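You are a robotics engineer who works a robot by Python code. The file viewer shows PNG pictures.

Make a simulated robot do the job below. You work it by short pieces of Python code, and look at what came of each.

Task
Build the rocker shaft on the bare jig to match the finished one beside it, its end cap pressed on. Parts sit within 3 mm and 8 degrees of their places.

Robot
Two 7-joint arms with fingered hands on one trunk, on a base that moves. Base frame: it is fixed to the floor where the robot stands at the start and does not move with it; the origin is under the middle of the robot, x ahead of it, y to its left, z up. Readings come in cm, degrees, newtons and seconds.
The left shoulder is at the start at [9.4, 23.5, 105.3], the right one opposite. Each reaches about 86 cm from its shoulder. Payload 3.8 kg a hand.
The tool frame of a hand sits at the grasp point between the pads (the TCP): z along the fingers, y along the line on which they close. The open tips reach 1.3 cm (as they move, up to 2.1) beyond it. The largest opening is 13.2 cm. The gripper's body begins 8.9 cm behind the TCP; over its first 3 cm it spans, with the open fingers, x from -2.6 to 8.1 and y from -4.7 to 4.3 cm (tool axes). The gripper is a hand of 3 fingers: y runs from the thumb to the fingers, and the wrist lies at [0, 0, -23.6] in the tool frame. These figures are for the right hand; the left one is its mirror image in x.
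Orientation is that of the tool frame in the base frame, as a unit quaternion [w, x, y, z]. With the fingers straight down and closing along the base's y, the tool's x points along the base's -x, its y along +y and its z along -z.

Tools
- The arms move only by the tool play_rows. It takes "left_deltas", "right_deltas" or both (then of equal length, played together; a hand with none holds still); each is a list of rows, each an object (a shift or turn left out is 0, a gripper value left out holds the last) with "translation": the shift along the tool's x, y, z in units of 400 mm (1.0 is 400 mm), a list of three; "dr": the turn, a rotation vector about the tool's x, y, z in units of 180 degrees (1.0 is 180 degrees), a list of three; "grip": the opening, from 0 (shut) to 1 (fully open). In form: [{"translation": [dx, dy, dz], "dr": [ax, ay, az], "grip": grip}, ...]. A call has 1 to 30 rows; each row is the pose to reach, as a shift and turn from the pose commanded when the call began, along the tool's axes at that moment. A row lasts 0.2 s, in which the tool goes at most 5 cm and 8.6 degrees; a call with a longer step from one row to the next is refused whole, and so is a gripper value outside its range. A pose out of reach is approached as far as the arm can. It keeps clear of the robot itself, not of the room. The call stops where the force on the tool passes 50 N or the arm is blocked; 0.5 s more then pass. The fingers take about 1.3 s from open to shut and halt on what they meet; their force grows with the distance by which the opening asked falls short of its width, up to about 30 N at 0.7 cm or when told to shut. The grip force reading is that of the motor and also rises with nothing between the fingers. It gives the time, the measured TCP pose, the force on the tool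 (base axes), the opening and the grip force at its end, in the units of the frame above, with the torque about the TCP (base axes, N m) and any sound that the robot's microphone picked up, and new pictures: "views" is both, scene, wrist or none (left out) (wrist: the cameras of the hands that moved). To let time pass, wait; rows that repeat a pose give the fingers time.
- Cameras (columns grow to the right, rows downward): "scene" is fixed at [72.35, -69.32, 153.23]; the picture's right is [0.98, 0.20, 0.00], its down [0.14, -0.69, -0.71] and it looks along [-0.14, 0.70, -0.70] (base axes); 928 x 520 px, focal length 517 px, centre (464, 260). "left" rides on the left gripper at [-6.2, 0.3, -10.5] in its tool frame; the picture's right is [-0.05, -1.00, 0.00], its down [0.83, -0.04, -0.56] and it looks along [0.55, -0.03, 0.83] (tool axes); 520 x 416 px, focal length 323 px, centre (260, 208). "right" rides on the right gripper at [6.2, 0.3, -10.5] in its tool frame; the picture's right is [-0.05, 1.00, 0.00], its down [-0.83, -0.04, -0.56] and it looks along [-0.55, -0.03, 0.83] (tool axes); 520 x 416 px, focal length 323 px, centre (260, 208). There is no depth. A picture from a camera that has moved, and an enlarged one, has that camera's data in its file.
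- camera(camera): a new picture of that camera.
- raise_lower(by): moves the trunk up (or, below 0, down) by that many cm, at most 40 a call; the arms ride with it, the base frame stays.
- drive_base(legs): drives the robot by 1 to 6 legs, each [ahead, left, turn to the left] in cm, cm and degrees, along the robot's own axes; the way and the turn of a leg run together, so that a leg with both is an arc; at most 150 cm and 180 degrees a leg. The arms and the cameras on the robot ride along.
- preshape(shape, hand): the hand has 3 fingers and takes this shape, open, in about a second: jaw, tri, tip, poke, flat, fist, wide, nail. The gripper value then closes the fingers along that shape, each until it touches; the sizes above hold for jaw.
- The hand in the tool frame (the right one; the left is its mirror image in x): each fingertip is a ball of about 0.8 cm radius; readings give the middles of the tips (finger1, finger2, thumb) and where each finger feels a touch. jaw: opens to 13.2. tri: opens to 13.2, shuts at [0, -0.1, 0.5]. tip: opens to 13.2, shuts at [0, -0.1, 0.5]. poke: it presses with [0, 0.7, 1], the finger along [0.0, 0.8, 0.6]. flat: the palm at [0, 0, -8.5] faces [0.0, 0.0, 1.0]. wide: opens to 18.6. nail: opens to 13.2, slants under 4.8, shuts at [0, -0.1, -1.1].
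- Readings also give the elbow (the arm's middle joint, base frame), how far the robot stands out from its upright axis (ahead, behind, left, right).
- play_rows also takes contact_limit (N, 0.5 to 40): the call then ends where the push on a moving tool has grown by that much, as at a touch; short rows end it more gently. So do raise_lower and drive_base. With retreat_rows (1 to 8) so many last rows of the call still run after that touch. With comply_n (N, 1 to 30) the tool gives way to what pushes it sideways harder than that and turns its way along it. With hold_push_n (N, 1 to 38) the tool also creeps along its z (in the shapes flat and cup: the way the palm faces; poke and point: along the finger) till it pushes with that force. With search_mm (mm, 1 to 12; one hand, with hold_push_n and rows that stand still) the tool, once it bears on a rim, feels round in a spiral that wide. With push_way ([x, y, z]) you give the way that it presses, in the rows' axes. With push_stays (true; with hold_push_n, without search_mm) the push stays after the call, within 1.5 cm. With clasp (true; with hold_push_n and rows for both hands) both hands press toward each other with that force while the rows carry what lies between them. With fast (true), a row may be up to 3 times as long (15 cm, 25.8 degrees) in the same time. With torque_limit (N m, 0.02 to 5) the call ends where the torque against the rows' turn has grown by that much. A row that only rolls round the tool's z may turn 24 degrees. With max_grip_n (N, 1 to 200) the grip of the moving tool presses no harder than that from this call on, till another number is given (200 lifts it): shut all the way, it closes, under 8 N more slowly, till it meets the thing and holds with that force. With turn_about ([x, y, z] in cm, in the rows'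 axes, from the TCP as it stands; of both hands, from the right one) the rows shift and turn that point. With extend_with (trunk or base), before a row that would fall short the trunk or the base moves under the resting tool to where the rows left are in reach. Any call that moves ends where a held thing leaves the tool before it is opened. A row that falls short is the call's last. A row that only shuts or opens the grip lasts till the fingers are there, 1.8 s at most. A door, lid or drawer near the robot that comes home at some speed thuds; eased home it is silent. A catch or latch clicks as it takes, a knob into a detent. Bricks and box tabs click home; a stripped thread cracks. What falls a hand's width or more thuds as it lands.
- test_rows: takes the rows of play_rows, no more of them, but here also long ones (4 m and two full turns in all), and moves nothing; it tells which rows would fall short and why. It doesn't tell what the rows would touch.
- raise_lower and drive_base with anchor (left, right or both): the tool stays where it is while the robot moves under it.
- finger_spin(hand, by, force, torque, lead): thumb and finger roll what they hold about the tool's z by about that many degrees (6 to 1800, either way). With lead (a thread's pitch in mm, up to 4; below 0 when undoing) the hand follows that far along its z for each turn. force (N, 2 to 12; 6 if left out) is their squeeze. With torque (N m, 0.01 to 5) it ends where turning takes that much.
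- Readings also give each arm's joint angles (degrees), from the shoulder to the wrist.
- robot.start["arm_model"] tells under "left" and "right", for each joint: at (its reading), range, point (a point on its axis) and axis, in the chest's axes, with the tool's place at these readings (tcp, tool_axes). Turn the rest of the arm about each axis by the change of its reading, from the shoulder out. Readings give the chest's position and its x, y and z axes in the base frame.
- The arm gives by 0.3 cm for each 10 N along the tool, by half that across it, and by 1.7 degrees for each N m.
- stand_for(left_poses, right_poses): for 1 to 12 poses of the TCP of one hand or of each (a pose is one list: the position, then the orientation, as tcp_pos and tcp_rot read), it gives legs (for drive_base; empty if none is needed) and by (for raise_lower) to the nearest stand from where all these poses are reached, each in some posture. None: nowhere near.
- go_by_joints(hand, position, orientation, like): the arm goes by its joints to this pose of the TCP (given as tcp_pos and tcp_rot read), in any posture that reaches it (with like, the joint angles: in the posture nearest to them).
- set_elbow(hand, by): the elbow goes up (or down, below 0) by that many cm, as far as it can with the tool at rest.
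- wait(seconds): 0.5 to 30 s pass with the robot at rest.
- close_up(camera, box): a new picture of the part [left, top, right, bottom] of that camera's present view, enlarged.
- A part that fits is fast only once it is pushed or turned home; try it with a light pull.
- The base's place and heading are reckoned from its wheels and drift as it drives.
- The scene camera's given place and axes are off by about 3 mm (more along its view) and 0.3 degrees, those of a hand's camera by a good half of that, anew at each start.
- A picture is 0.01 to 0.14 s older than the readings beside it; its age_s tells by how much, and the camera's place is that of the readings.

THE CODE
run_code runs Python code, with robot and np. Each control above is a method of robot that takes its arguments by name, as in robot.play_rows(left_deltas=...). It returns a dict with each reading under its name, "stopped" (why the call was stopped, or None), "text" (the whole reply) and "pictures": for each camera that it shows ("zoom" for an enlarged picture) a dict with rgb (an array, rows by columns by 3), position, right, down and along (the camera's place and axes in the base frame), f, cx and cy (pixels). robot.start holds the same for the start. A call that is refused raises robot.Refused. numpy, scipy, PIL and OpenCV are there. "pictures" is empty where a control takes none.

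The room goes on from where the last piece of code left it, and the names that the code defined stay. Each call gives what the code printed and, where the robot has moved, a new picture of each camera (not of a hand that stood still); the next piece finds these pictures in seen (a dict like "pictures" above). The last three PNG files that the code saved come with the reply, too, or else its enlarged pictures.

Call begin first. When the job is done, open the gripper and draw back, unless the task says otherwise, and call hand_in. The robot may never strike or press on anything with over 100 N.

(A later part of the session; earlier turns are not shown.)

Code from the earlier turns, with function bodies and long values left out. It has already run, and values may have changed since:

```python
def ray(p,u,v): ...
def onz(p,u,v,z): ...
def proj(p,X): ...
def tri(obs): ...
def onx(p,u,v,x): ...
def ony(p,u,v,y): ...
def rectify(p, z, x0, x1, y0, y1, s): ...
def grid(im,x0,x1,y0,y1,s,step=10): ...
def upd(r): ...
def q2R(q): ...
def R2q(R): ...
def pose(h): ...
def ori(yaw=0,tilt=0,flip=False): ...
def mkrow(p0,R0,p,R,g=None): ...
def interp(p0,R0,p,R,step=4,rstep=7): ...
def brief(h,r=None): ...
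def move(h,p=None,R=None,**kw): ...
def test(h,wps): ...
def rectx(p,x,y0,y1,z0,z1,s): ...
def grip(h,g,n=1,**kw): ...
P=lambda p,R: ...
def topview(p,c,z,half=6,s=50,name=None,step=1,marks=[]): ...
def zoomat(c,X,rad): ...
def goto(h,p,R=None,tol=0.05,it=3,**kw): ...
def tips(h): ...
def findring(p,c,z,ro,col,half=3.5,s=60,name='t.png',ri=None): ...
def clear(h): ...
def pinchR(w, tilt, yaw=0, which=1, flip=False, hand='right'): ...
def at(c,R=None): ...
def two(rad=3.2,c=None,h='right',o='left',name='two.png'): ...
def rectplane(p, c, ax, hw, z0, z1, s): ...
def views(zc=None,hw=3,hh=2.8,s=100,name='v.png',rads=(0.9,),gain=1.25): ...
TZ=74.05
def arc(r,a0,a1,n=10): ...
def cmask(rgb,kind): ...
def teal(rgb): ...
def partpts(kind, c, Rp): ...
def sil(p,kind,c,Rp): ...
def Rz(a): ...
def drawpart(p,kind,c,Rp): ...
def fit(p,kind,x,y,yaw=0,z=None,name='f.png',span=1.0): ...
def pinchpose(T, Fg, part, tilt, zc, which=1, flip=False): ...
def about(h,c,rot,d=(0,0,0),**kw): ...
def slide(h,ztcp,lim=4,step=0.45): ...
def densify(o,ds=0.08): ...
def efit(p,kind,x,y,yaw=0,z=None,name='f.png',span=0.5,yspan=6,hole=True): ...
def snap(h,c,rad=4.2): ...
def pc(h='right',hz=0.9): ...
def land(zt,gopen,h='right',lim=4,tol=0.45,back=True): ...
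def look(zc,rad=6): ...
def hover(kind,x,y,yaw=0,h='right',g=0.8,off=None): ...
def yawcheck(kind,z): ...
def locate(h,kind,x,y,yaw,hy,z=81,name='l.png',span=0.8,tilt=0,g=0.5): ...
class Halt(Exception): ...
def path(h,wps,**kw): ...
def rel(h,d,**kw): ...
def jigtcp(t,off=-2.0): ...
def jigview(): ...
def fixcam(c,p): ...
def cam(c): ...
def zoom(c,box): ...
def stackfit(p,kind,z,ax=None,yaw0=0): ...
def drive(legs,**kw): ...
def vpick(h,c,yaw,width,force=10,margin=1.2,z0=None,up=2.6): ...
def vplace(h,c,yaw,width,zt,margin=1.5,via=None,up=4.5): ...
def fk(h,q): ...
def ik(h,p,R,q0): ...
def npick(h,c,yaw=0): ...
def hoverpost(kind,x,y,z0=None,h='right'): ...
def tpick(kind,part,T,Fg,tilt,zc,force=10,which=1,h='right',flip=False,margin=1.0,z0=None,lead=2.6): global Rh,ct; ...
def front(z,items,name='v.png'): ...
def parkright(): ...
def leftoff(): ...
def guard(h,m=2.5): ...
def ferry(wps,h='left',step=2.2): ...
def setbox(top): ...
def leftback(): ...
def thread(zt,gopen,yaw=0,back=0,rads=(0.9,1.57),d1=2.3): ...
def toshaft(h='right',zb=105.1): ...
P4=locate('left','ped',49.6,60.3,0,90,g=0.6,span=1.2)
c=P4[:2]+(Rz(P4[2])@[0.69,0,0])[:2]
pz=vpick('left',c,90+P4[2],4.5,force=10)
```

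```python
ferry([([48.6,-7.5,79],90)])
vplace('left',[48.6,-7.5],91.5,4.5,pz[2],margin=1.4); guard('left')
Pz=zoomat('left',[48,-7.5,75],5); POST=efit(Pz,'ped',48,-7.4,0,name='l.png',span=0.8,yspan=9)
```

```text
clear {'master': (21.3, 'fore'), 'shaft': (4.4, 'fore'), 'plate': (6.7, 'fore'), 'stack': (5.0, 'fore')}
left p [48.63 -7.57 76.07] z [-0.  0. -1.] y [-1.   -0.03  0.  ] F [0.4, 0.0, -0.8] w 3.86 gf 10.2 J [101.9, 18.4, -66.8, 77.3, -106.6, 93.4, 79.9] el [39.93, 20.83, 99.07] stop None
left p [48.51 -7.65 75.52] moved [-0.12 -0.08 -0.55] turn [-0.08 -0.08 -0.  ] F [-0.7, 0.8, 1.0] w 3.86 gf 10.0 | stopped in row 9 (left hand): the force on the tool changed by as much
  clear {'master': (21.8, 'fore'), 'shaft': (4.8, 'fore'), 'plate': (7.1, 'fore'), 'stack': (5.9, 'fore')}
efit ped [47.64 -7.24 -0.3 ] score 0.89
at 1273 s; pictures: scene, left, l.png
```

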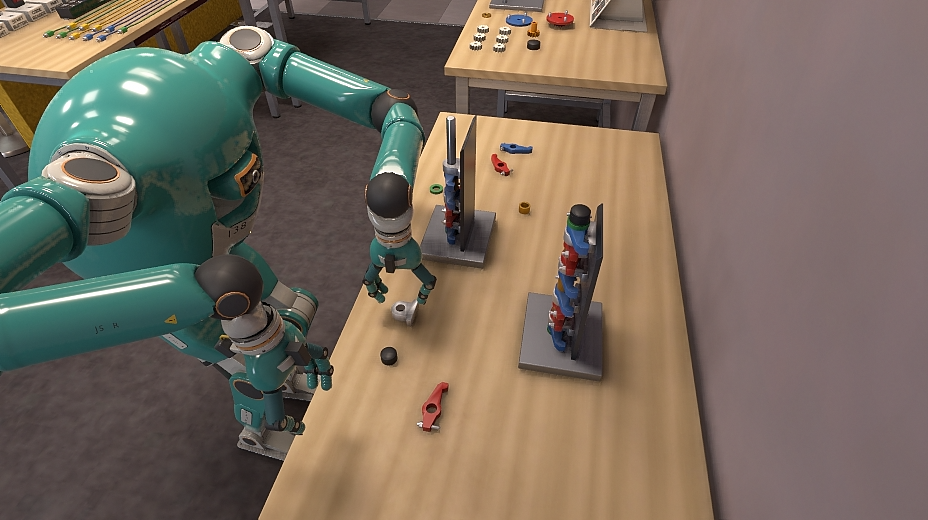

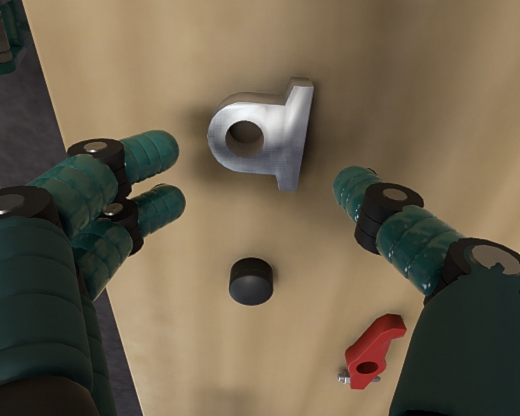

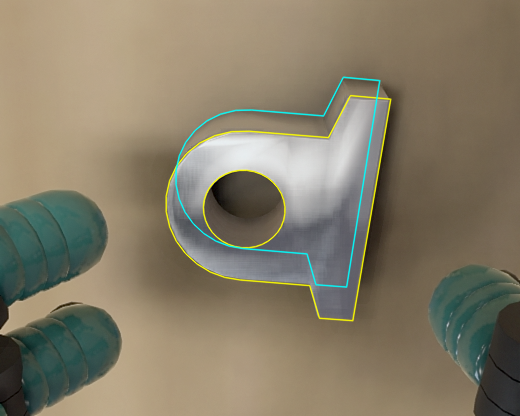

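```python
print(test('left',[([54,-13,80],ori(90,0)),([54,-13,75.3],ori(90,0))]))
ferry([([42,4,82],90),([41.5,16,82],90),([42,30,83],90),([52,42,83],100)],step=3.5)
R4=locate('left','red',59.2,45.3,27,117); print(R4); brief('left')
```

```text
every row is in reach
left fingertips at the last pose, as now bent (base frame): [[50.4, -11.8, 74.6], [50.4, -14.2, 74.6], [58.0, -13.0, 74.7]]
  clear {'master': (28.3, 'fore'), 'shaft': (5.9, 'fore'), 'plate': (9.6, 'fore'), 'stack': (6.9, 'hand')}
  clear {'master': (32.5, 'fore'), 'shaft': (5.6, 'fore'), 'plate': (9.8, 'hand'), 'stack': (5.1, 'hand')}
  clear {'master': (40.2, 'fore'), 'shaft': (11.4, 'fore'), 'plate': (11.1, 'hand'), 'stack': (7.8, 'hand')}
  clear {'master': (43.4, 'fore'), 'shaft': (19.9, 'fore'), 'plate': (15.1, 'hand'), 'stack': (15.8, 'hand')}
  clear {'master': (44.9, 'fore'), 'shaft': (24.5, 'fore'), 'plate': (19.0, 'fore'), 'stack': (20.5, 'hand')}
fit red [59.13 45.34 41.77] cover 0.97
efit red [59.1  45.39 41.46] score 1.06
[59.1  45.39 41.46]
left p [58.52 46.54 81.06] z [ 0.  0. -1.] y [-0.89 -0.46 -0.  ] F [0.2, -0.1, 0.0] w 6.51 gf 0.0 J [86.9, 77.3, -56.4, 70.2, -91.0, 88.5, 40.6] el [28.92, 50.49, 105.49] stop None
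at 1280 s; pictures: scene, left, l.png
```

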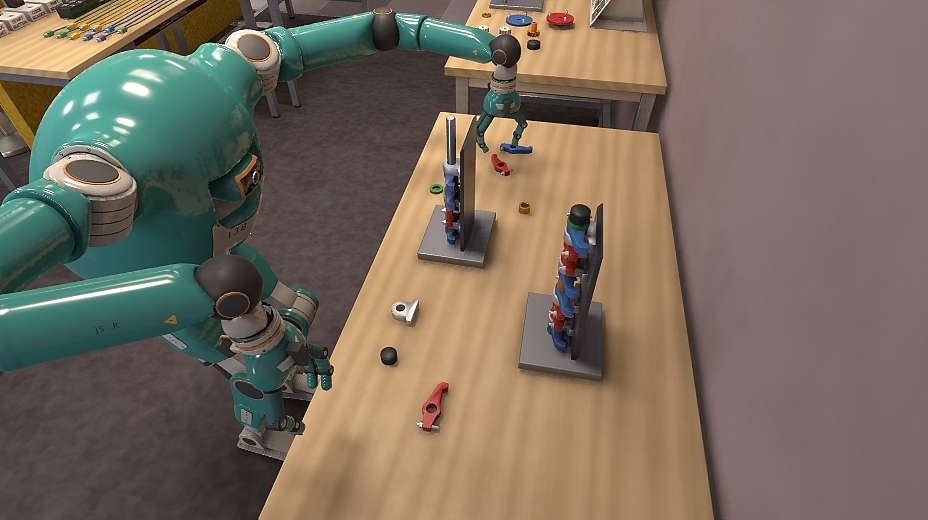

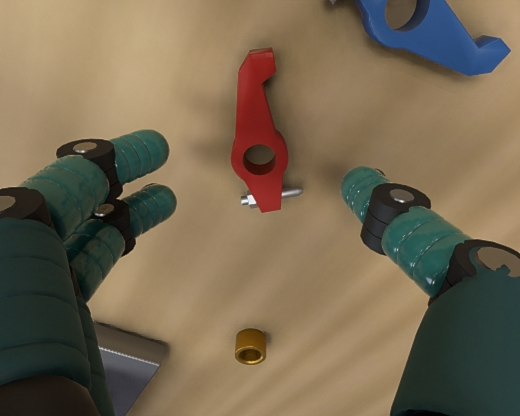

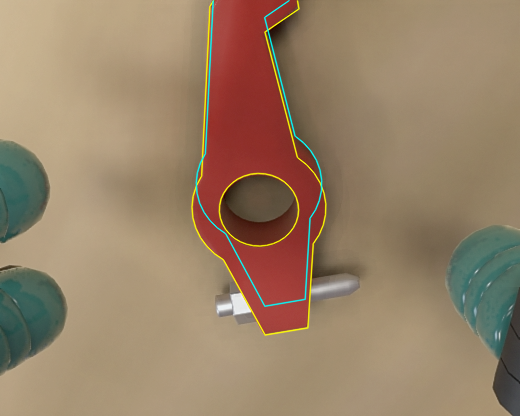

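```python
pz=vpick('left',R4[:2],90+R4[2],3.0,force=10)
ferry([([50,41,80],110),([42,30,79.5],90),([41.5,16,79.5],90),([42,4,80],90),([46,-5,80.5],90)]); brief('left')
Pz=zoomat('left',pose('left')[0]-[0,0,0.5],5)
```

```text
left p [59.03 45.41 76.54] z [ 0. -0. -1.] y [-0.75 -0.66  0.  ] F [-0.6, -0.2, 0.1] w 4.23 gf 0.2 J [84.2, 73.3, -57.3, 68.3, -93.1, 84.3, 55.8] el [29.72, 49.91, 103.45] stop None
left p [59.13 45.2  75.62] moved [ 0.1  -0.21 -0.92] turn [ 0.01 -0.26 -0.41] F [-0.5, -0.1, 1.2] w 4.16 gf 0.1 | stopped in row 13 (left hand): the force on the tool changed by as muc
w 2.45 gf 9.2 [[-0.85, 1.49, 0.49], [0.97, 1.61, 0.7], [-0.07, -1.39, 0.35]]
lifted w 2.45 [[-0.86, 1.53, 0.52], [0.76, 1.53, 0.46], [0.0, -1.37, 0.4]]
  clear {'master': (43.6, 'fore'), 'shaft': (18.8, 'fore'), 'plate': (14.3, 'fore'), 'stack': (14.7, 'hand')}
  clear {'master': (40.0, 'fore'), 'shaft': (11.1, 'fore'), 'plate': (10.8, 'fore'), 'stack': (7.8, 'hand')}
  clear {'master': (32.5, 'fore'), 'shaft': (5.5, 'fore'), 'plate': (9.5, 'fore'), 'stack': (5.0, 'hand')}
  clear {'master': (28.7, 'fore'), 'shaft': (6.2, 'fore'), 'plate': (9.7, 'fore'), 'stack': (7.1, 'hand')}
  clear {'master': (24.1, 'fore'), 'shaft': (4.5, 'fore'), 'plate': (7.4, 'fore'), 'stack': (6.2, 'fore')}
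left p [46.02 -4.89 80.55] z [-0.  0. -1.] y [-1. -0.  0.] F [0.0, -0.7, -0.4] w 2.46 gf 9.7 J [104.2, 25.2, -65.3, 90.2, -101.4, 97.5, 85.0] el [40.77, 24.37, 100.86] stop None
at 1300 s; pictures: scene, left, 1429_zoom.png
```

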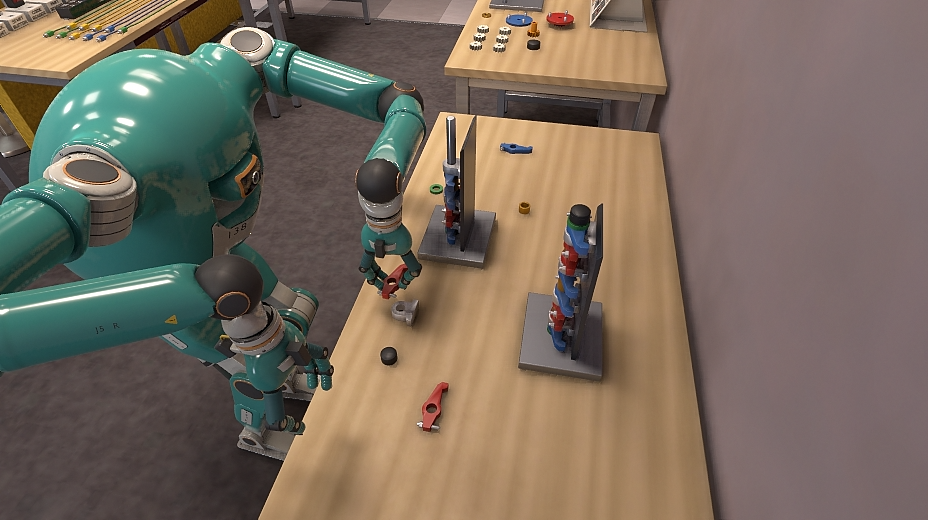

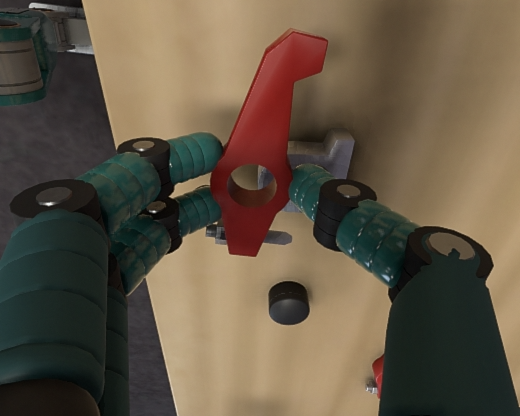

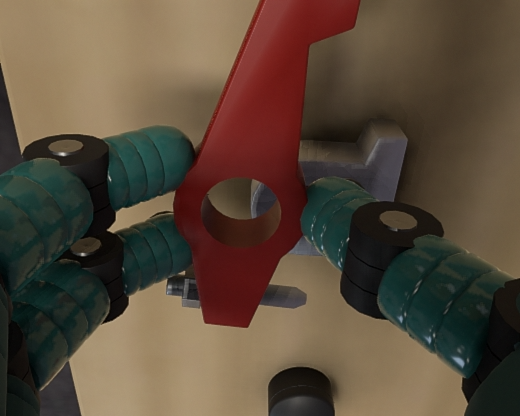

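```python
vplace('left',[POST[0]+0.2,POST[1]-0.15],91,3.0,pz[2]+1.7,margin=1.2); guard('left')
Pz=zoomat('left',[POST[0],POST[1],77],5); v=fit(Pz,'red',POST[0],POST[1],0,z=TZ+1.8,name='a.png')
ferry([([42,4,83],90),([41.5,16,83],90),([42,30,83],90),([54,39,82],90),([63,36,82],90)],step=3.5)
G=locate('left','gold',67.7,29.4,0,90,g=0.4,span=1.2); print(G); brief('left')
```

```text
left p [47.76 -7.41 77.94] z [ 0. -0. -1.] y [-1.   -0.02 -0.  ] F [0.1, -0.8, -0.3] w 2.46 gf 10.2 J [104.1, 20.4, -67.2, 81.5, -104.1, 94.0, 82.6] el [40.24, 21.67, 100.4] stop None
left p [47.8  -7.42 77.32] moved [ 0.04 -0.01 -0.62] turn [0. 0. 0.] F [0.0, 0.0, 0.2] w 2.47 gf 10.4 | stopped in row 10 (left hand): the force on the tool changed by as muc
  clear {'master': (22.6, 'fore'), 'shaft': (4.8, 'fore'), 'plate': (7.4, 'fore'), 'stack': (6.9, 'fore')}
fit red [47.37 -7.42 -3.6 ] cover 0.97
  clear {'master': (28.6, 'fore'), 'shaft': (5.9, 'fore'), 'plate': (10.0, 'fore'), 'stack': (6.9, 'hand')}
  clear {'master': (32.6, 'fore'), 'shaft': (5.9, 'fore'), 'plate': (9.9, 'hand'), 'stack': (5.2, 'hand')}
  clear {'master': (39.9, 'fore'), 'shaft': (11.2, 'fore'), 'plate': (10.9, 'hand'), 'stack': (7.7, 'hand')}
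  clear {'master': (39.8, 'fore'), 'shaft': (16.8, 'fore'), 'plate': (11.8, 'hand'), 'stack': (12.8, 'hand')}
  clear {'master': (33.7, 'fore'), 'shaft': (15.7, 'fore'), 'plate': (9.9, 'hand'), 'stack': (11.8, 'hand')}
  clear {'master': (27.2, 'fore'), 'shaft': (11.4, 'fore'), 'plate': (5.8, 'fore'), 'stack': (10.6, 'fore')}
efit gold [67.28 29.39 -0.69] score 0.76
[67.28 29.39 -0.69]
left p [67.81 30.91 80.99] z [ 0.  0. -1.] y [-1.  0. -0.] F [0.1, 0.2, 1.0] w 5.18 gf 0.0 J [102.2, 50.5, -63.2, 47.8, -97.4, 90.5, 19.4] el [38.82, 38.04, 104.48] stop None
at 1315 s; pictures: scene, left, a.png, l.png
```

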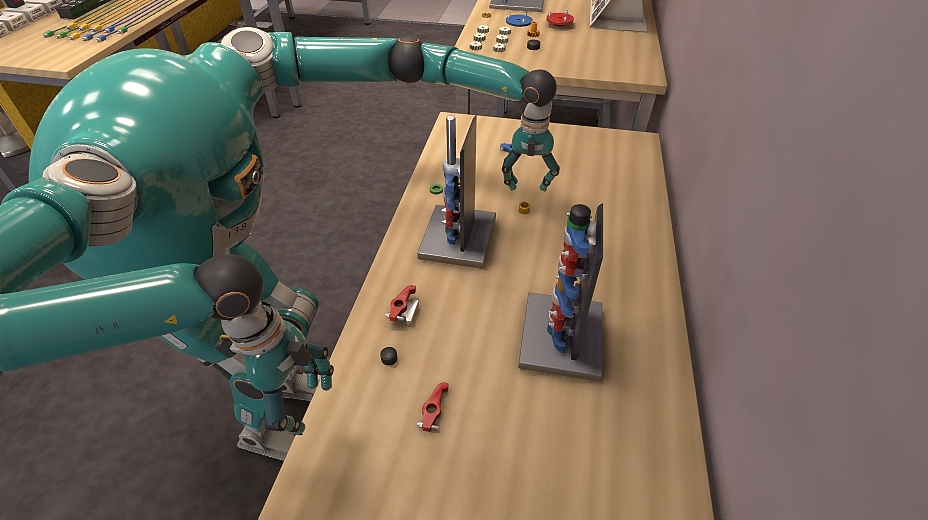

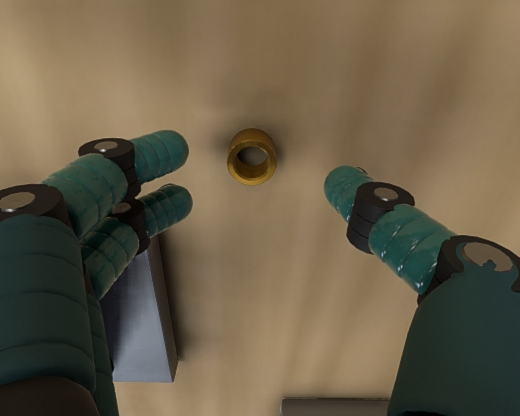

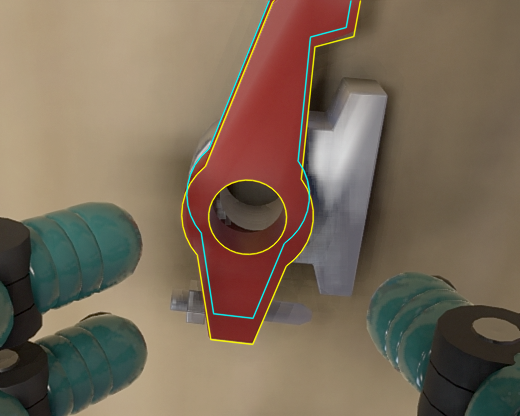

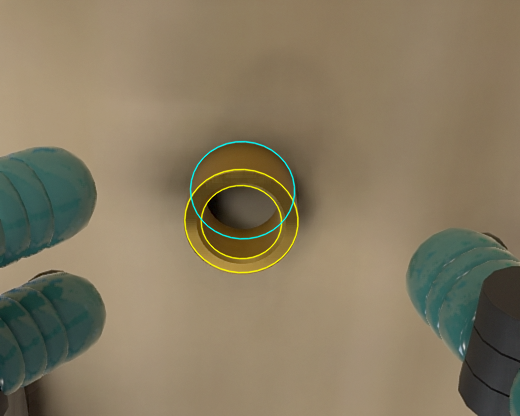

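```python
pz=vpick('left',G[:2],90,2.4,force=8); guard('left')
ferry([([63,36,80],90),([52,39,80],90),([42,30,80],90),([41.5,16,80],90),([42,4,81],90),([46,-7,81],90),([50,-11,81],90),([54.5,-13.5,80],90)]); brief('left')
```

```text
left p [67.4  29.28 76.76] z [-0. -0. -1.] y [-1. -0.  0.] F [0.1, 0.2, -0.2] w 3.49 gf 0.0 J [98.9, 48.3, -63.7, 47.9, -97.8, 86.8, 20.8] el [38.7, 37.4, 102.64] stop None
left p [67.32 29.41 75.49] moved [-0.08  0.13 -1.27] turn [0. 0. 0.] F [-0.7, 0.7, 0.7] w 3.52 gf 0.1 | stopped in row 14 (left hand): the force on the tool changed by as muc
w 1.72 gf 8.6 [[-0.88, 1.28, 0.73], [0.75, 1.21, 0.49], [-0.13, -1.09, 0.47]]
lifted w 1.72 [[-0.81, 1.31, 0.59], [0.88, 1.19, 0.46], [-0.16, -1.08, 0.39]]
  clear {'master': (25.9, 'fore'), 'shaft': (10.3, 'fore'), 'plate': (4.3, 'fore'), 'stack': (8.7, 'fore')}
  clear {'master': (33.4, 'fore'), 'shaft': (15.3, 'fore'), 'plate': (9.3, 'fore'), 'stack': (11.5, 'hand')}
  clear {'master': (40.6, 'fore'), 'shaft': (16.5, 'fore'), 'plate': (11.7, 'fore'), 'stack': (12.6, 'hand')}
  clear {'master': (40.3, 'fore'), 'shaft': (11.5, 'fore'), 'plate': (11.0, 'fore'), 'stack': (8.0, 'hand')}
  clear {'master': (32.3, 'fore'), 'shaft': (5.4, 'fore'), 'plate': (9.4, 'fore'), 'stack': (5.0, 'hand')}
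  clear {'master': (28.6, 'fore'), 'shaft': (6.0, 'fore'), 'plate': (9.7, 'fore'), 'stack': (7.0, 'hand')}
  clear {'master': (24.4, 'fore'), 'shaft': (5.2, 'fore'), 'plate': (8.1, 'fore'), 'stack': (7.2, 'fore')}
  clear {'master': (20.0, 'fore'), 'shaft': (5.7, 'fore'), 'plate': (7.6, 'fore'), 'stack': (7.3, 'fore')}
  clear {'master': (15.7, 'fore'), 'shaft': (8.6, 'upper'), 'plate': (9.4, 'fore'), 'stack': (9.3, 'fore')}
left p [ 54.56 -13.67  80.09] z [ 0.  0. -1.] y [-1.    0.01 -0.  ] F [0.4, 0.3, -0.7] w 1.83 gf 8.3 J [115.2, 3.9, -68.1, 42.5, -100.4, 90.3, 61.8] el [38.1, 11.16, 103.87] stop None
at 1338 s; pictures: scene, left
```

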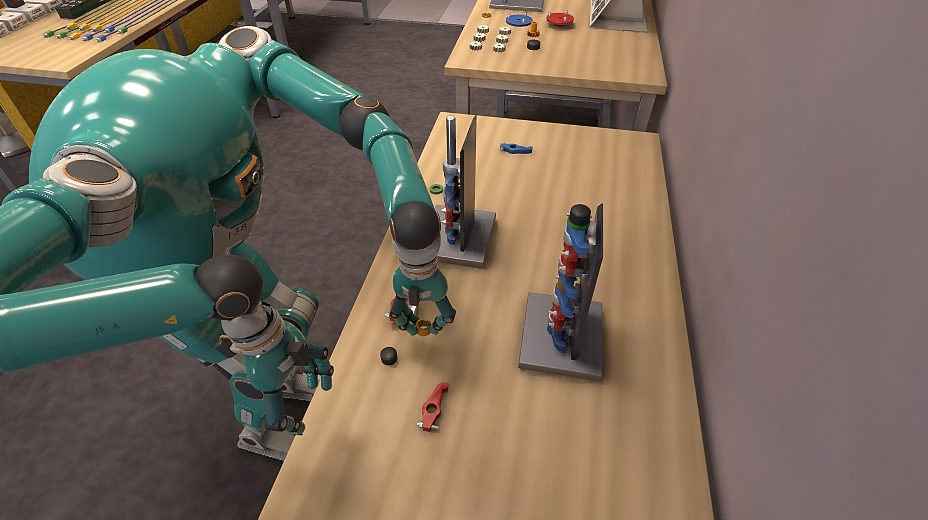

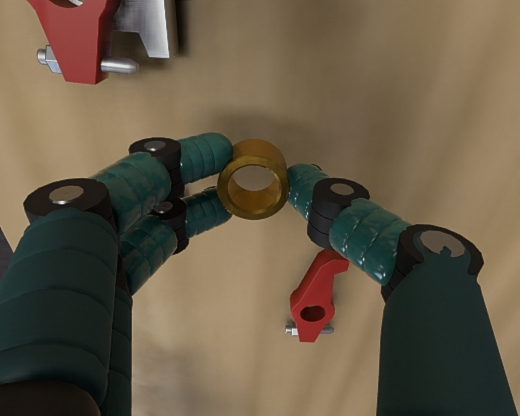

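```python
vplace('left',[55.6,-13.5],90,2.4,pz[2]-0.05,margin=1.2,up=6); guard('left')
ferry([([47,-8,83],90)],step=3)
leftback()
path('right',[([44,-20,88],ori(0,10))],step=4,quiet=True)
Rd=hoverpost('red',47.4,-7.4); print(Rd); brief('right')
```

```text
left p [ 55.49 -13.37  76.21] z [-0.01 -0.   -1.  ] y [-1.   -0.    0.01] F [0.1, 0.4, -0.4] w 1.75 gf 8.6 J [112.9, 0.7, -69.4, 34.8, -101.2, 86.4, 57.5] el [37.17, 9.99, 102.07] stop None
left p [ 55.56 -13.37  75.45] moved [ 0.07  0.   -0.76] turn [0. 0. 0.] F [0.2, -0.3, 0.4] w 1.75 gf 7.8 | stopped in row 10 (left hand): the force on the tool changed by as muc
  clear {'master': (14.7, 'fore'), 'shaft': (9.0, 'upper'), 'plate': (9.4, 'fore'), 'stack': (10.2, 'fore')}
  clear {'master': (23.1, 'fore'), 'shaft': (4.7, 'fore'), 'plate': (7.7, 'fore'), 'stack': (7.8, 'upper')}
  clear {'master': (29.4, 'fore'), 'shaft': (6.3, 'fore'), 'plate': (10.2, 'hand'), 'stack': (6.2, 'hand')}
  clear {'master': (40.6, 'fore'), 'shaft': (11.8, 'hand'), 'plate': (11.5, 'hand'), 'stack': (8.2, 'hand')}
left p [ 54.29  35.75 102.02] z [-0.   -0.62 -0.79] y [-1.   -0.    0.01] F [0.8, -0.1, 0.8] w 13.14 gf 0.0 J [91.6, 84.2, -38.5, 71.2, -54.8, 100.9, 21.2] el [26.39, 51.97, 109.72] stop None
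  clear {'master': (42.8, 'hand'), 'shaft': (20.5, 'hand'), 'plate': (16.1, 'hand'), 'stack': (20.7, 'hand')}
fit red [47.91 -7.48 -2.87] cover 0.92
efit red [47.85 -7.45 -3.27] score 0.96
[47.85 -7.45 -3.27]
right p [45.48 -6.49 82.28] z [ 0.18  0.01 -0.98] y [-0.01  1.    0.01] F [-0.2, -0.2, 0.4] w 10.31 gf 0.1 J [104.3, 54.8, -72.5, 120.3, 77.3, -87.5, -1.3] el [38.14, -36.41, 106.62] stop None
at 1355 s; pictures: scene, right, left, a.png
```

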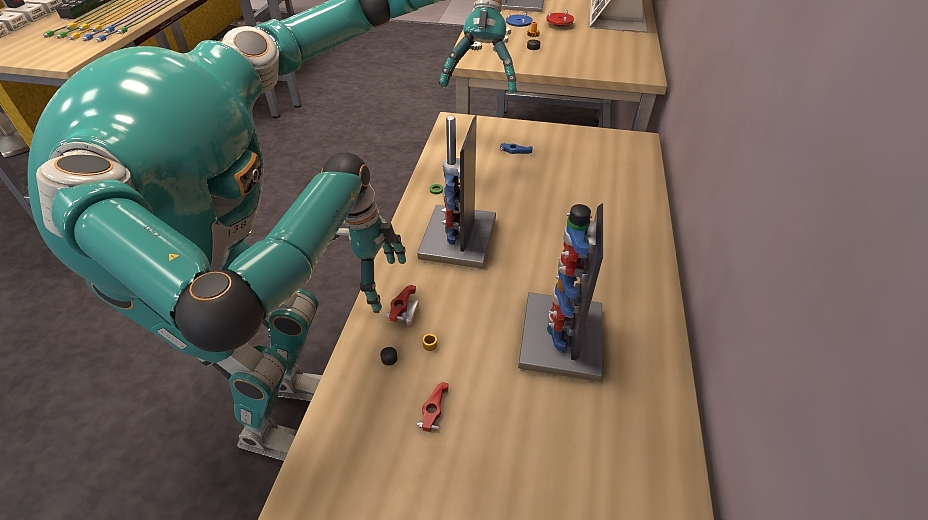

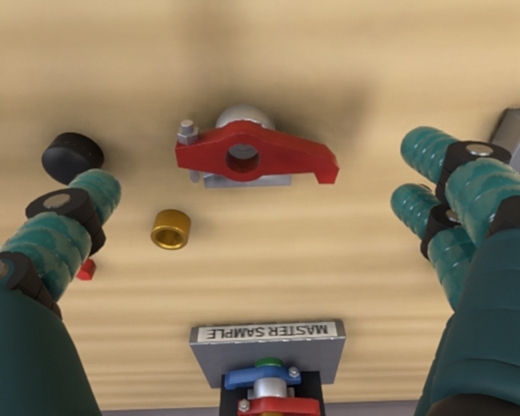

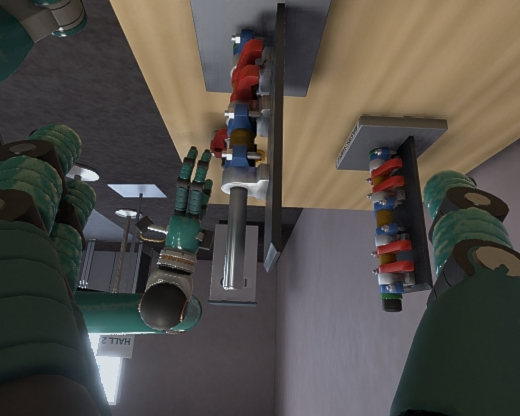

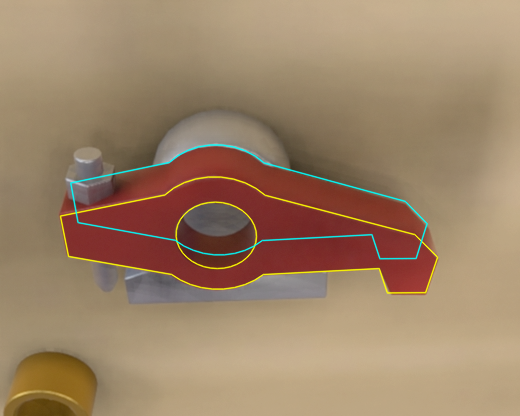

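```python
tpick('red',Rd,(-0.15,-4.3),(0.85,6.05),53,0.62,force=11,lead=2.2,z0=TZ+1.8)
```

```text
right p [48.11 -6.6  78.62] z [ 0.79 -0.12 -0.6 ] y [0.21 0.97 0.09] F [0.4, 0.1, 0.5] w 9.59 gf 0.0 J [98.4, 42.7, -93.4, 131.1, 19.5, -107.0, 36.6] el [38.9, -31.55, 99.55] stop None
right p [48.35 -6.73 77.09] moved [ 0.24 -0.13 -1.53] turn [0. 0. 0.] F [0.1, -0.7, 0.5] w 9.59 gf 0.1 | 
[[ 49.2   -0.96  76.34]
 [ 50.57  -1.59  78.3 ]
 [ 47.46 -12.47  76.3 ]] None
w 7.27 gf 10.7 [[1.03, 4.7, 0.5], None, [0.03, -4.24, 0.2]]
[[ 49.12  -1.52  76.3 ]
 [ 50.15  -3.76  78.02]
 [ 47.61 -11.42  76.46]]
right p [48.26 -6.61 77.87] moved [-0.09  0.12  0.78] turn [0. 0. 0.] F [0.3, 0.3, -0.4] w 7.27 gf 11.0 | 
[[1.1, 4.65, 0.53], None, [0.09, -4.17, 0.16]]
[[1.11, 4.6, 0.52], None, [0.16, -4.2, 0.16]]
at 1368 s; pictures: scene, right, pk.png
```

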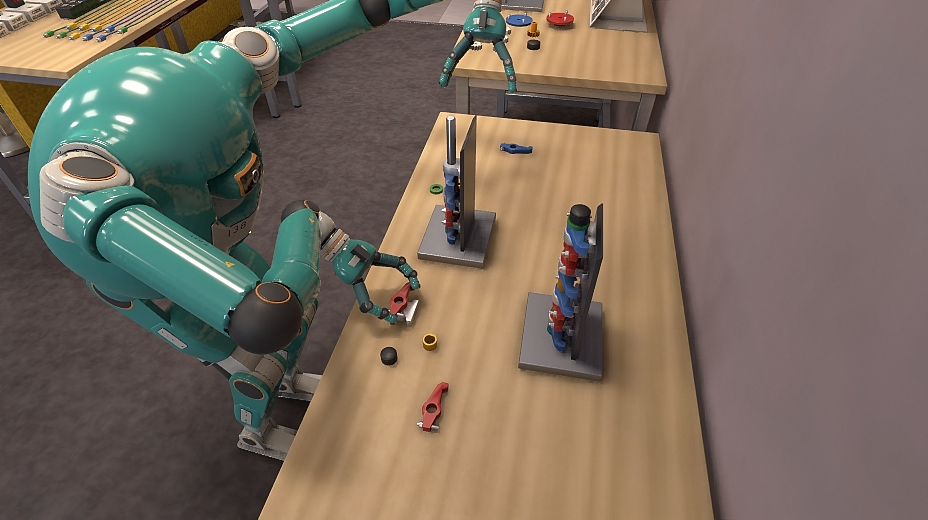

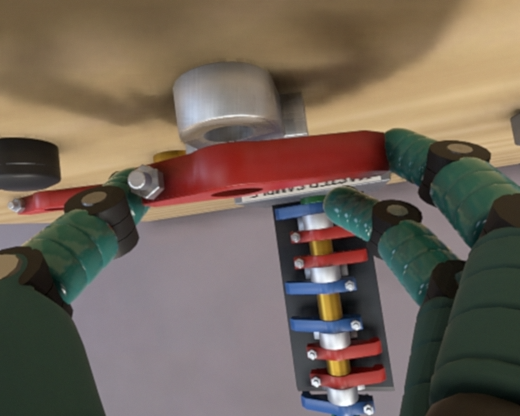

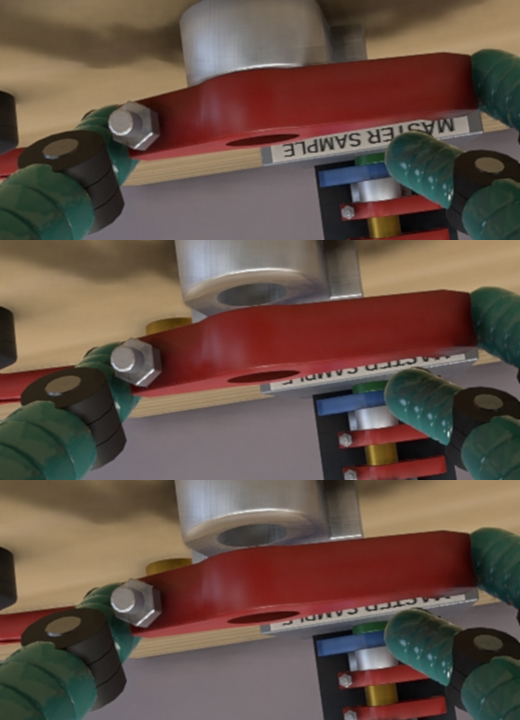

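```python
toshaft()
about('right',pc(),[0,1.0,0],d=[0.1,0.0,0],step=0.1)
ps=views(zc=105,hw=3.6,hh=3,s=85,rads=(0.9,1.57)); print(pc(hz=0))
```

```text
right p [ 53.52  16.93 106.27] z [ 0.79 -0.07 -0.6 ] y [0.16 0.98 0.09] F [-1.3, 0.5, -0.5] w 7.27 gf 11.4 J [144.1, 17.6, -79.2, 85.5, 63.2, -98.6, 17.6] el [36.46, -11.22, 121.11] stop None
[[1.13, 4.61, 0.5], None, [0.11, -4.12, 0.15]]
right p [ 53.84  17.03 106.3 ] moved [0.32 0.1  0.03] turn [-0.06  0.52 -0.03] F [-0.7, -0.1, -1.3] w 7.27 gf 11.3 | 
[ 53.36  16.41 105.06]
at 1379 s; pictures: scene, right, v.png
```

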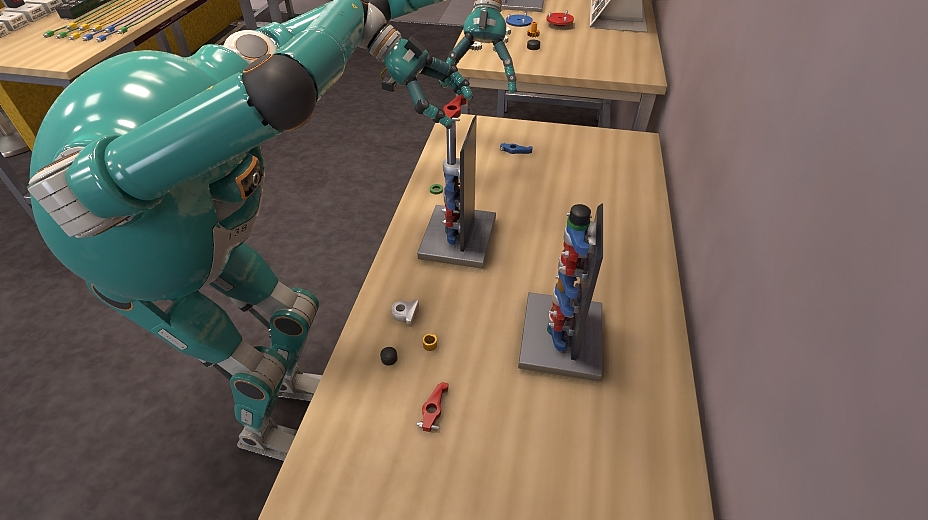

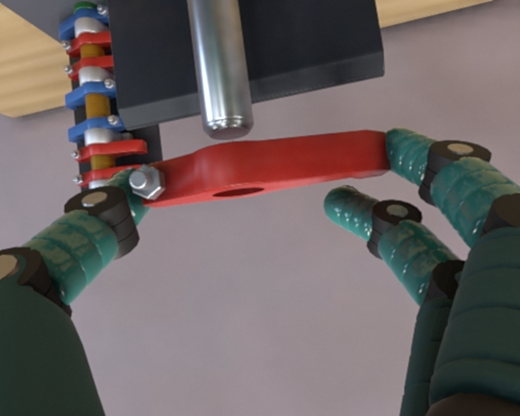

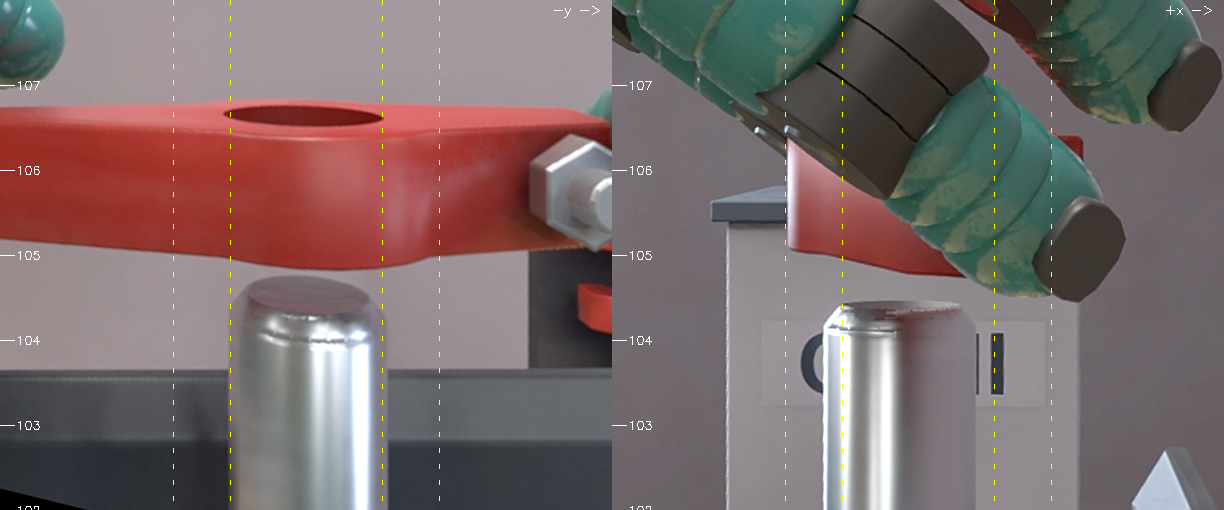

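```python
rel('right',[-0.23,-0.05,0],step=0.1)
ps=views(zc=105,hw=3.6,hh=3,s=85,rads=(0.9,1.57)); print(pc(hz=0))
```

```text
right p [ 53.5   16.72 106.4 ] moved [-0.34 -0.31  0.1 ] turn [-0.05 -0.    0.1 ] F [-0.6, 0.2, -0.4] w 7.27 gf 10.7 | 
[ 53.02  16.1  105.17]
at 1380 s; pictures: scene, v.png
```

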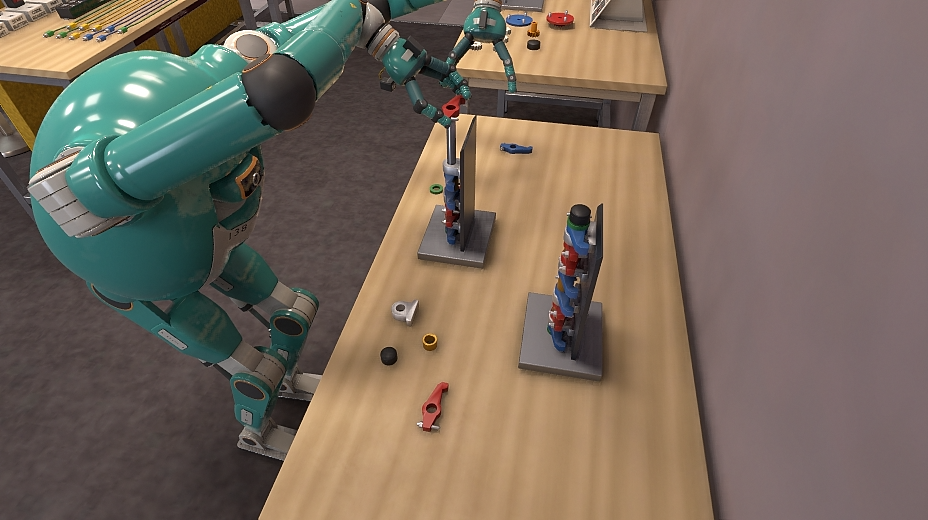

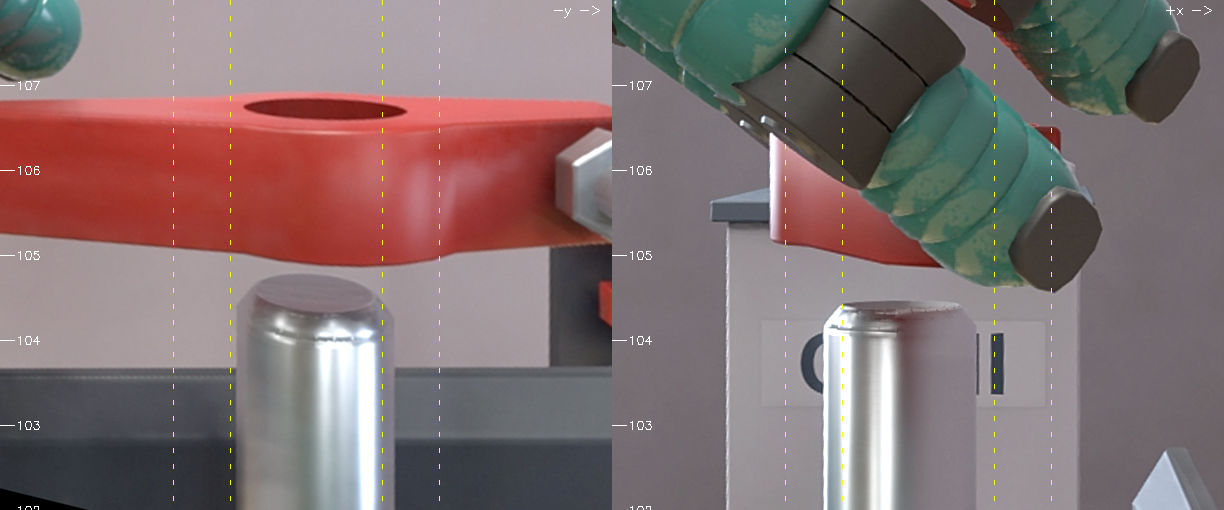

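```python
rel('right',[0.0,0.08,-0.1],step=0.1)
ps=views(zc=105,hw=3.6,hh=3,s=85,rads=(0.9,1.57)); print(pc(hz=0))
```

```text
right p [ 53.63  17.06 106.25] moved [ 0.13  0.34 -0.15] turn [0. 0. 0.] F [-0.2, -0.1, -1.1] w 7.27 gf 11.3 | 
[ 53.15  16.44 105.02]
at 1381 s; pictures: scene, v.png
```

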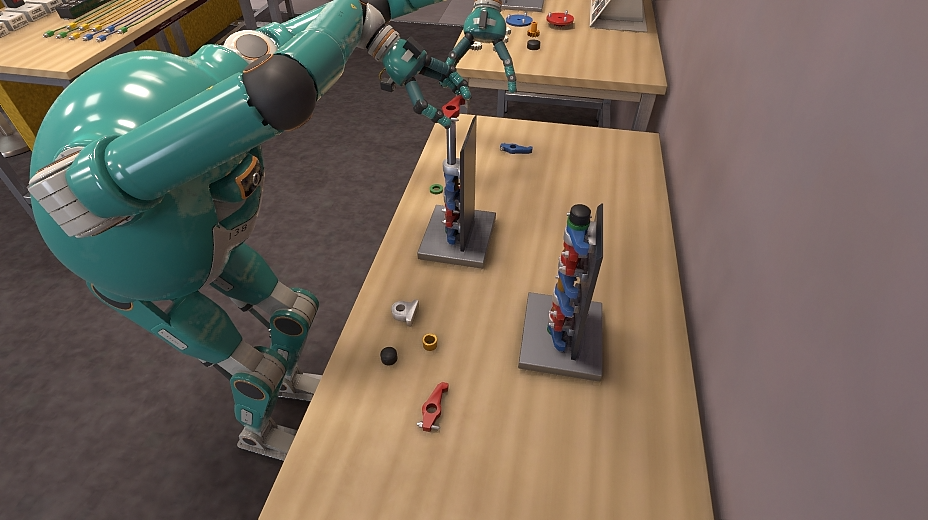

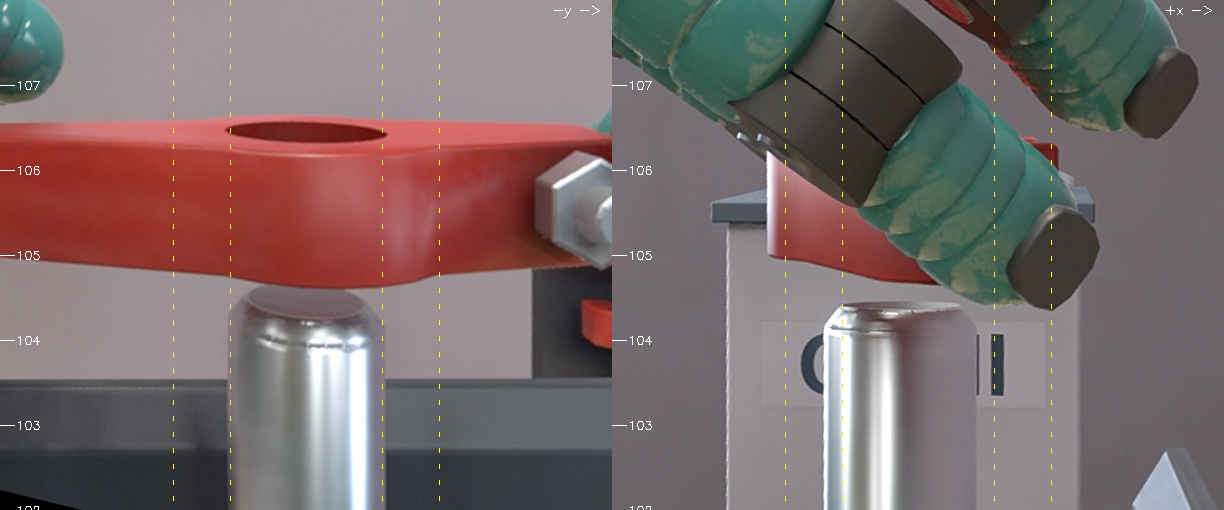

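```python
ok=thread(95.7,0.71,yaw=4.5,back=3); print(ok)
if ok: front(95,[('red',94.6),('blue',91.4)])
else: look(pc()[2])
```

```text
right p [ 53.57  17.03 104.  ] moved [-0.06 -0.03 -2.25] turn [0. 0. 0.] F [-0.8, 0.4, -0.6] w 7.27 gf 11.0 | 
right p [ 53.37  16.93 103.95] moved [-0.2  -0.1  -0.05] turn [0.19 0.14 4.58] F [-0.5, -0.3, 0.5] w 7.27 gf 11.2 | 
right p [53.44 17.05 99.83] moved [ 0.07  0.12 -4.12] turn [0. 0. 0.] F [0.1, -1.1, -0.8] w 7.27 gf 10.7 | 
[[1.11, 4.68, 0.49], None, [0.07, -4.1, 0.2]]
right p [53.57 16.93 96.78] moved [ 0.13 -0.12 -3.05] turn [0. 0. 0.] F [-0.6, -1.4, -0.8] w 7.27 gf 11.0 | 
right p [53.48 17.02 96.74] moved [-0.09  0.09 -0.04] turn [ 0.04  0.21 -2.4 ] F [-1.8, 1.2, -1.1] w 7.33 gf 11.2 | 
right p [53.43 17.01 96.6 ] moved [-0.05 -0.01 -0.14] turn [-0.12 -0.26  0.19] F [-2.6, -0.7, -1.7] w 7.29 gf 11.1 | stopped in row 5 (right hand): the force on the tool changed by as muc
right p [53.45 16.94 95.96] moved [ 0.02 -0.07 -0.64] turn [-0.    0.01 -0.26] F [-1.2, 0.4, -3.0] w 7.25 gf 10.8 | stopped in row 6 (right hand): the force on the tool changed by as muc
[[53.76 22.27 95.18]
 [54.93 19.93 96.86]
 [53.17 12.25 95.28]] [[1.14, 4.62, 0.54], [-1.58, 3.23, 1.37], [0.1, -4.07, 0.23]]
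[None, [-1.57, 5.89, 0.88], None]
right p [52.03 16.91 97.77] moved [-1.41 -0.1   1.45] turn [-0.    0.01 -0.26] F [-0.4, 1.1, 1.0] w 9.34 gf 0.0 | 
right p [ 45.88  17.05 101.85] moved [-6.15  0.14  4.08] turn [-0.06 -0.15  0.09] F [0.1, -0.4, -1.1] w 9.37 gf 0.1 | 
True
red bottom [53.13 16.28 94.61] yaw 1.6
blue bottom [53.13 16.27 91.35] yaw -0.2
at 1402 s; pictures: scene, right, v0.png, v.png
```

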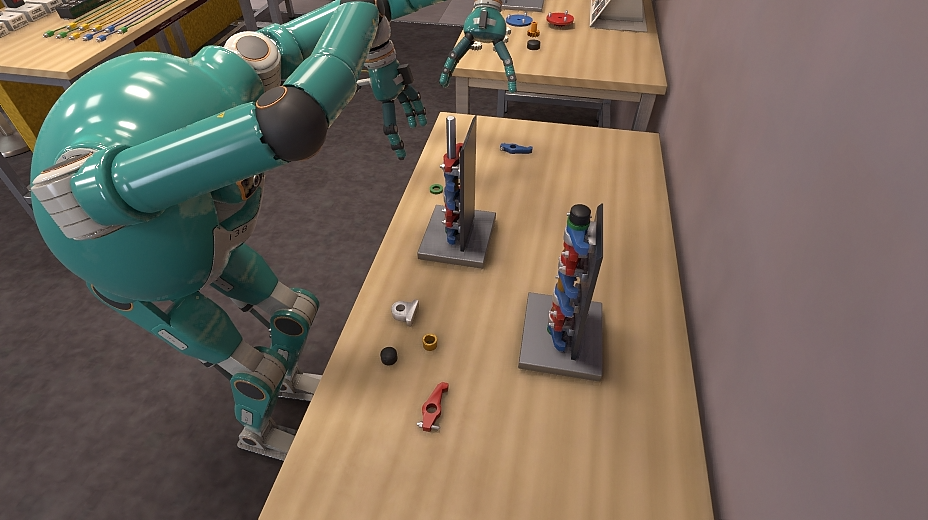

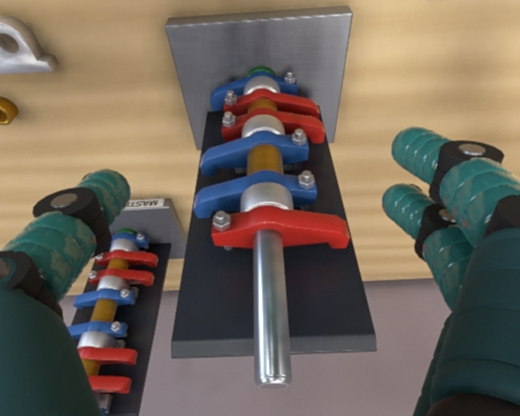

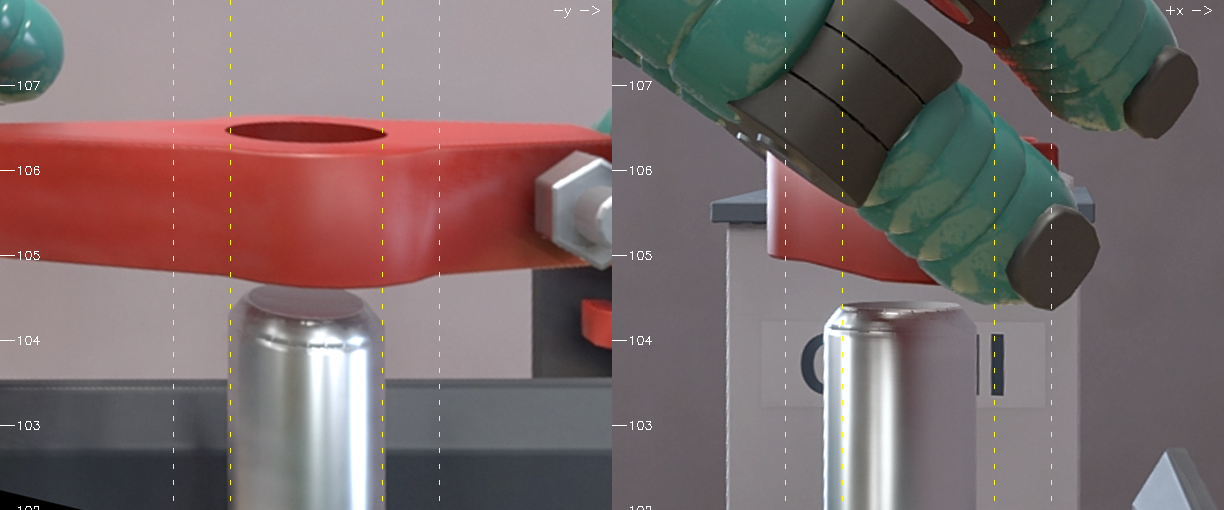

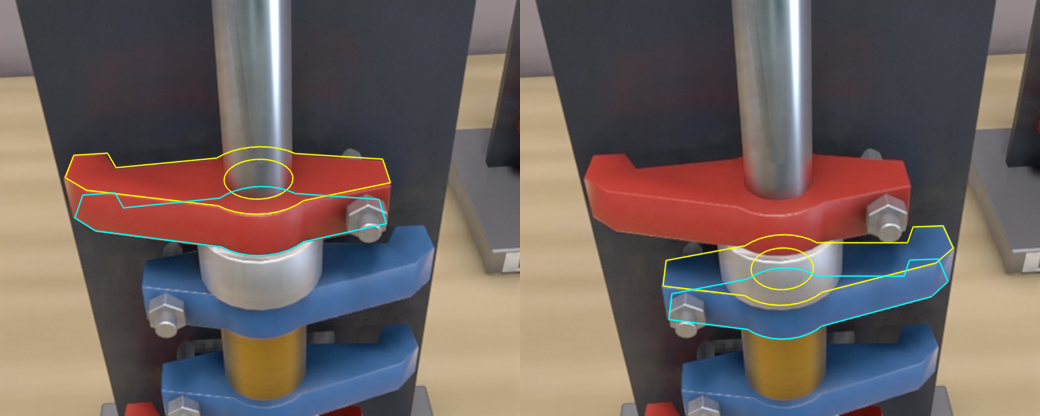

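```python
setbox(96)
path('right',[([44,2,95],ori(0,12)),([51,-12,86],ori(0,10))],step=3.5,quiet=True)
G=hover('gold',55.6,-13.5,0,g=0.45); G[2]=0; print(G)
tpick('gold',G,(0,-2.1),(0,2.1),33,1.3,force=6,lead=1.2)
```

```text
efit gold [ 55.38 -13.45  -0.72] score 0.80
[ 55.38 -13.45   0.  ]
right p [ 55.58 -13.57  77.32] z [ 0.54  0.02 -0.84] y [0.23 0.96 0.17] F [0.2, 0.1, -0.4] w 3.51 gf 0.1 J [94.3, 64.4, -76.7, 120.2, 45.1, -73.8, 12.6] el [34.03, -42.01, 103.44] stop None
right p [ 55.56 -13.65  75.98] moved [-0.02 -0.08 -1.34] turn [0. 0. 0.] F [-0.8, -0.3, -0.8] w 3.51 gf 0.1 | 
[[ 55.45 -10.81  75.36]
 [ 57.27 -11.59  76.59]
 [ 55.11 -16.13  75.23]] None
w 1.9 gf 5.8 [[0.99, 1.53, 0.55], None, [0.23, -1.07, 0.41]]
[[ 55.35 -11.35  75.19]
 [ 57.08 -12.75  76.55]
 [ 55.42 -15.33  75.29]]
right p [ 55.71 -13.64  76.99] moved [0.15 0.   1.02] turn [-0.16 -0.1   0.07] F [-0.1, 0.6, 0.5] w 1.89 gf 5.6 | 
[[1.07, 1.54, 0.52], None, [0.18, -0.97, 0.36]]
[[0.94, 1.51, 0.47], None, [0.26, -1.04, 0.35]]
at 1419 s; pictures: scene, right, a.png, pk.png
```

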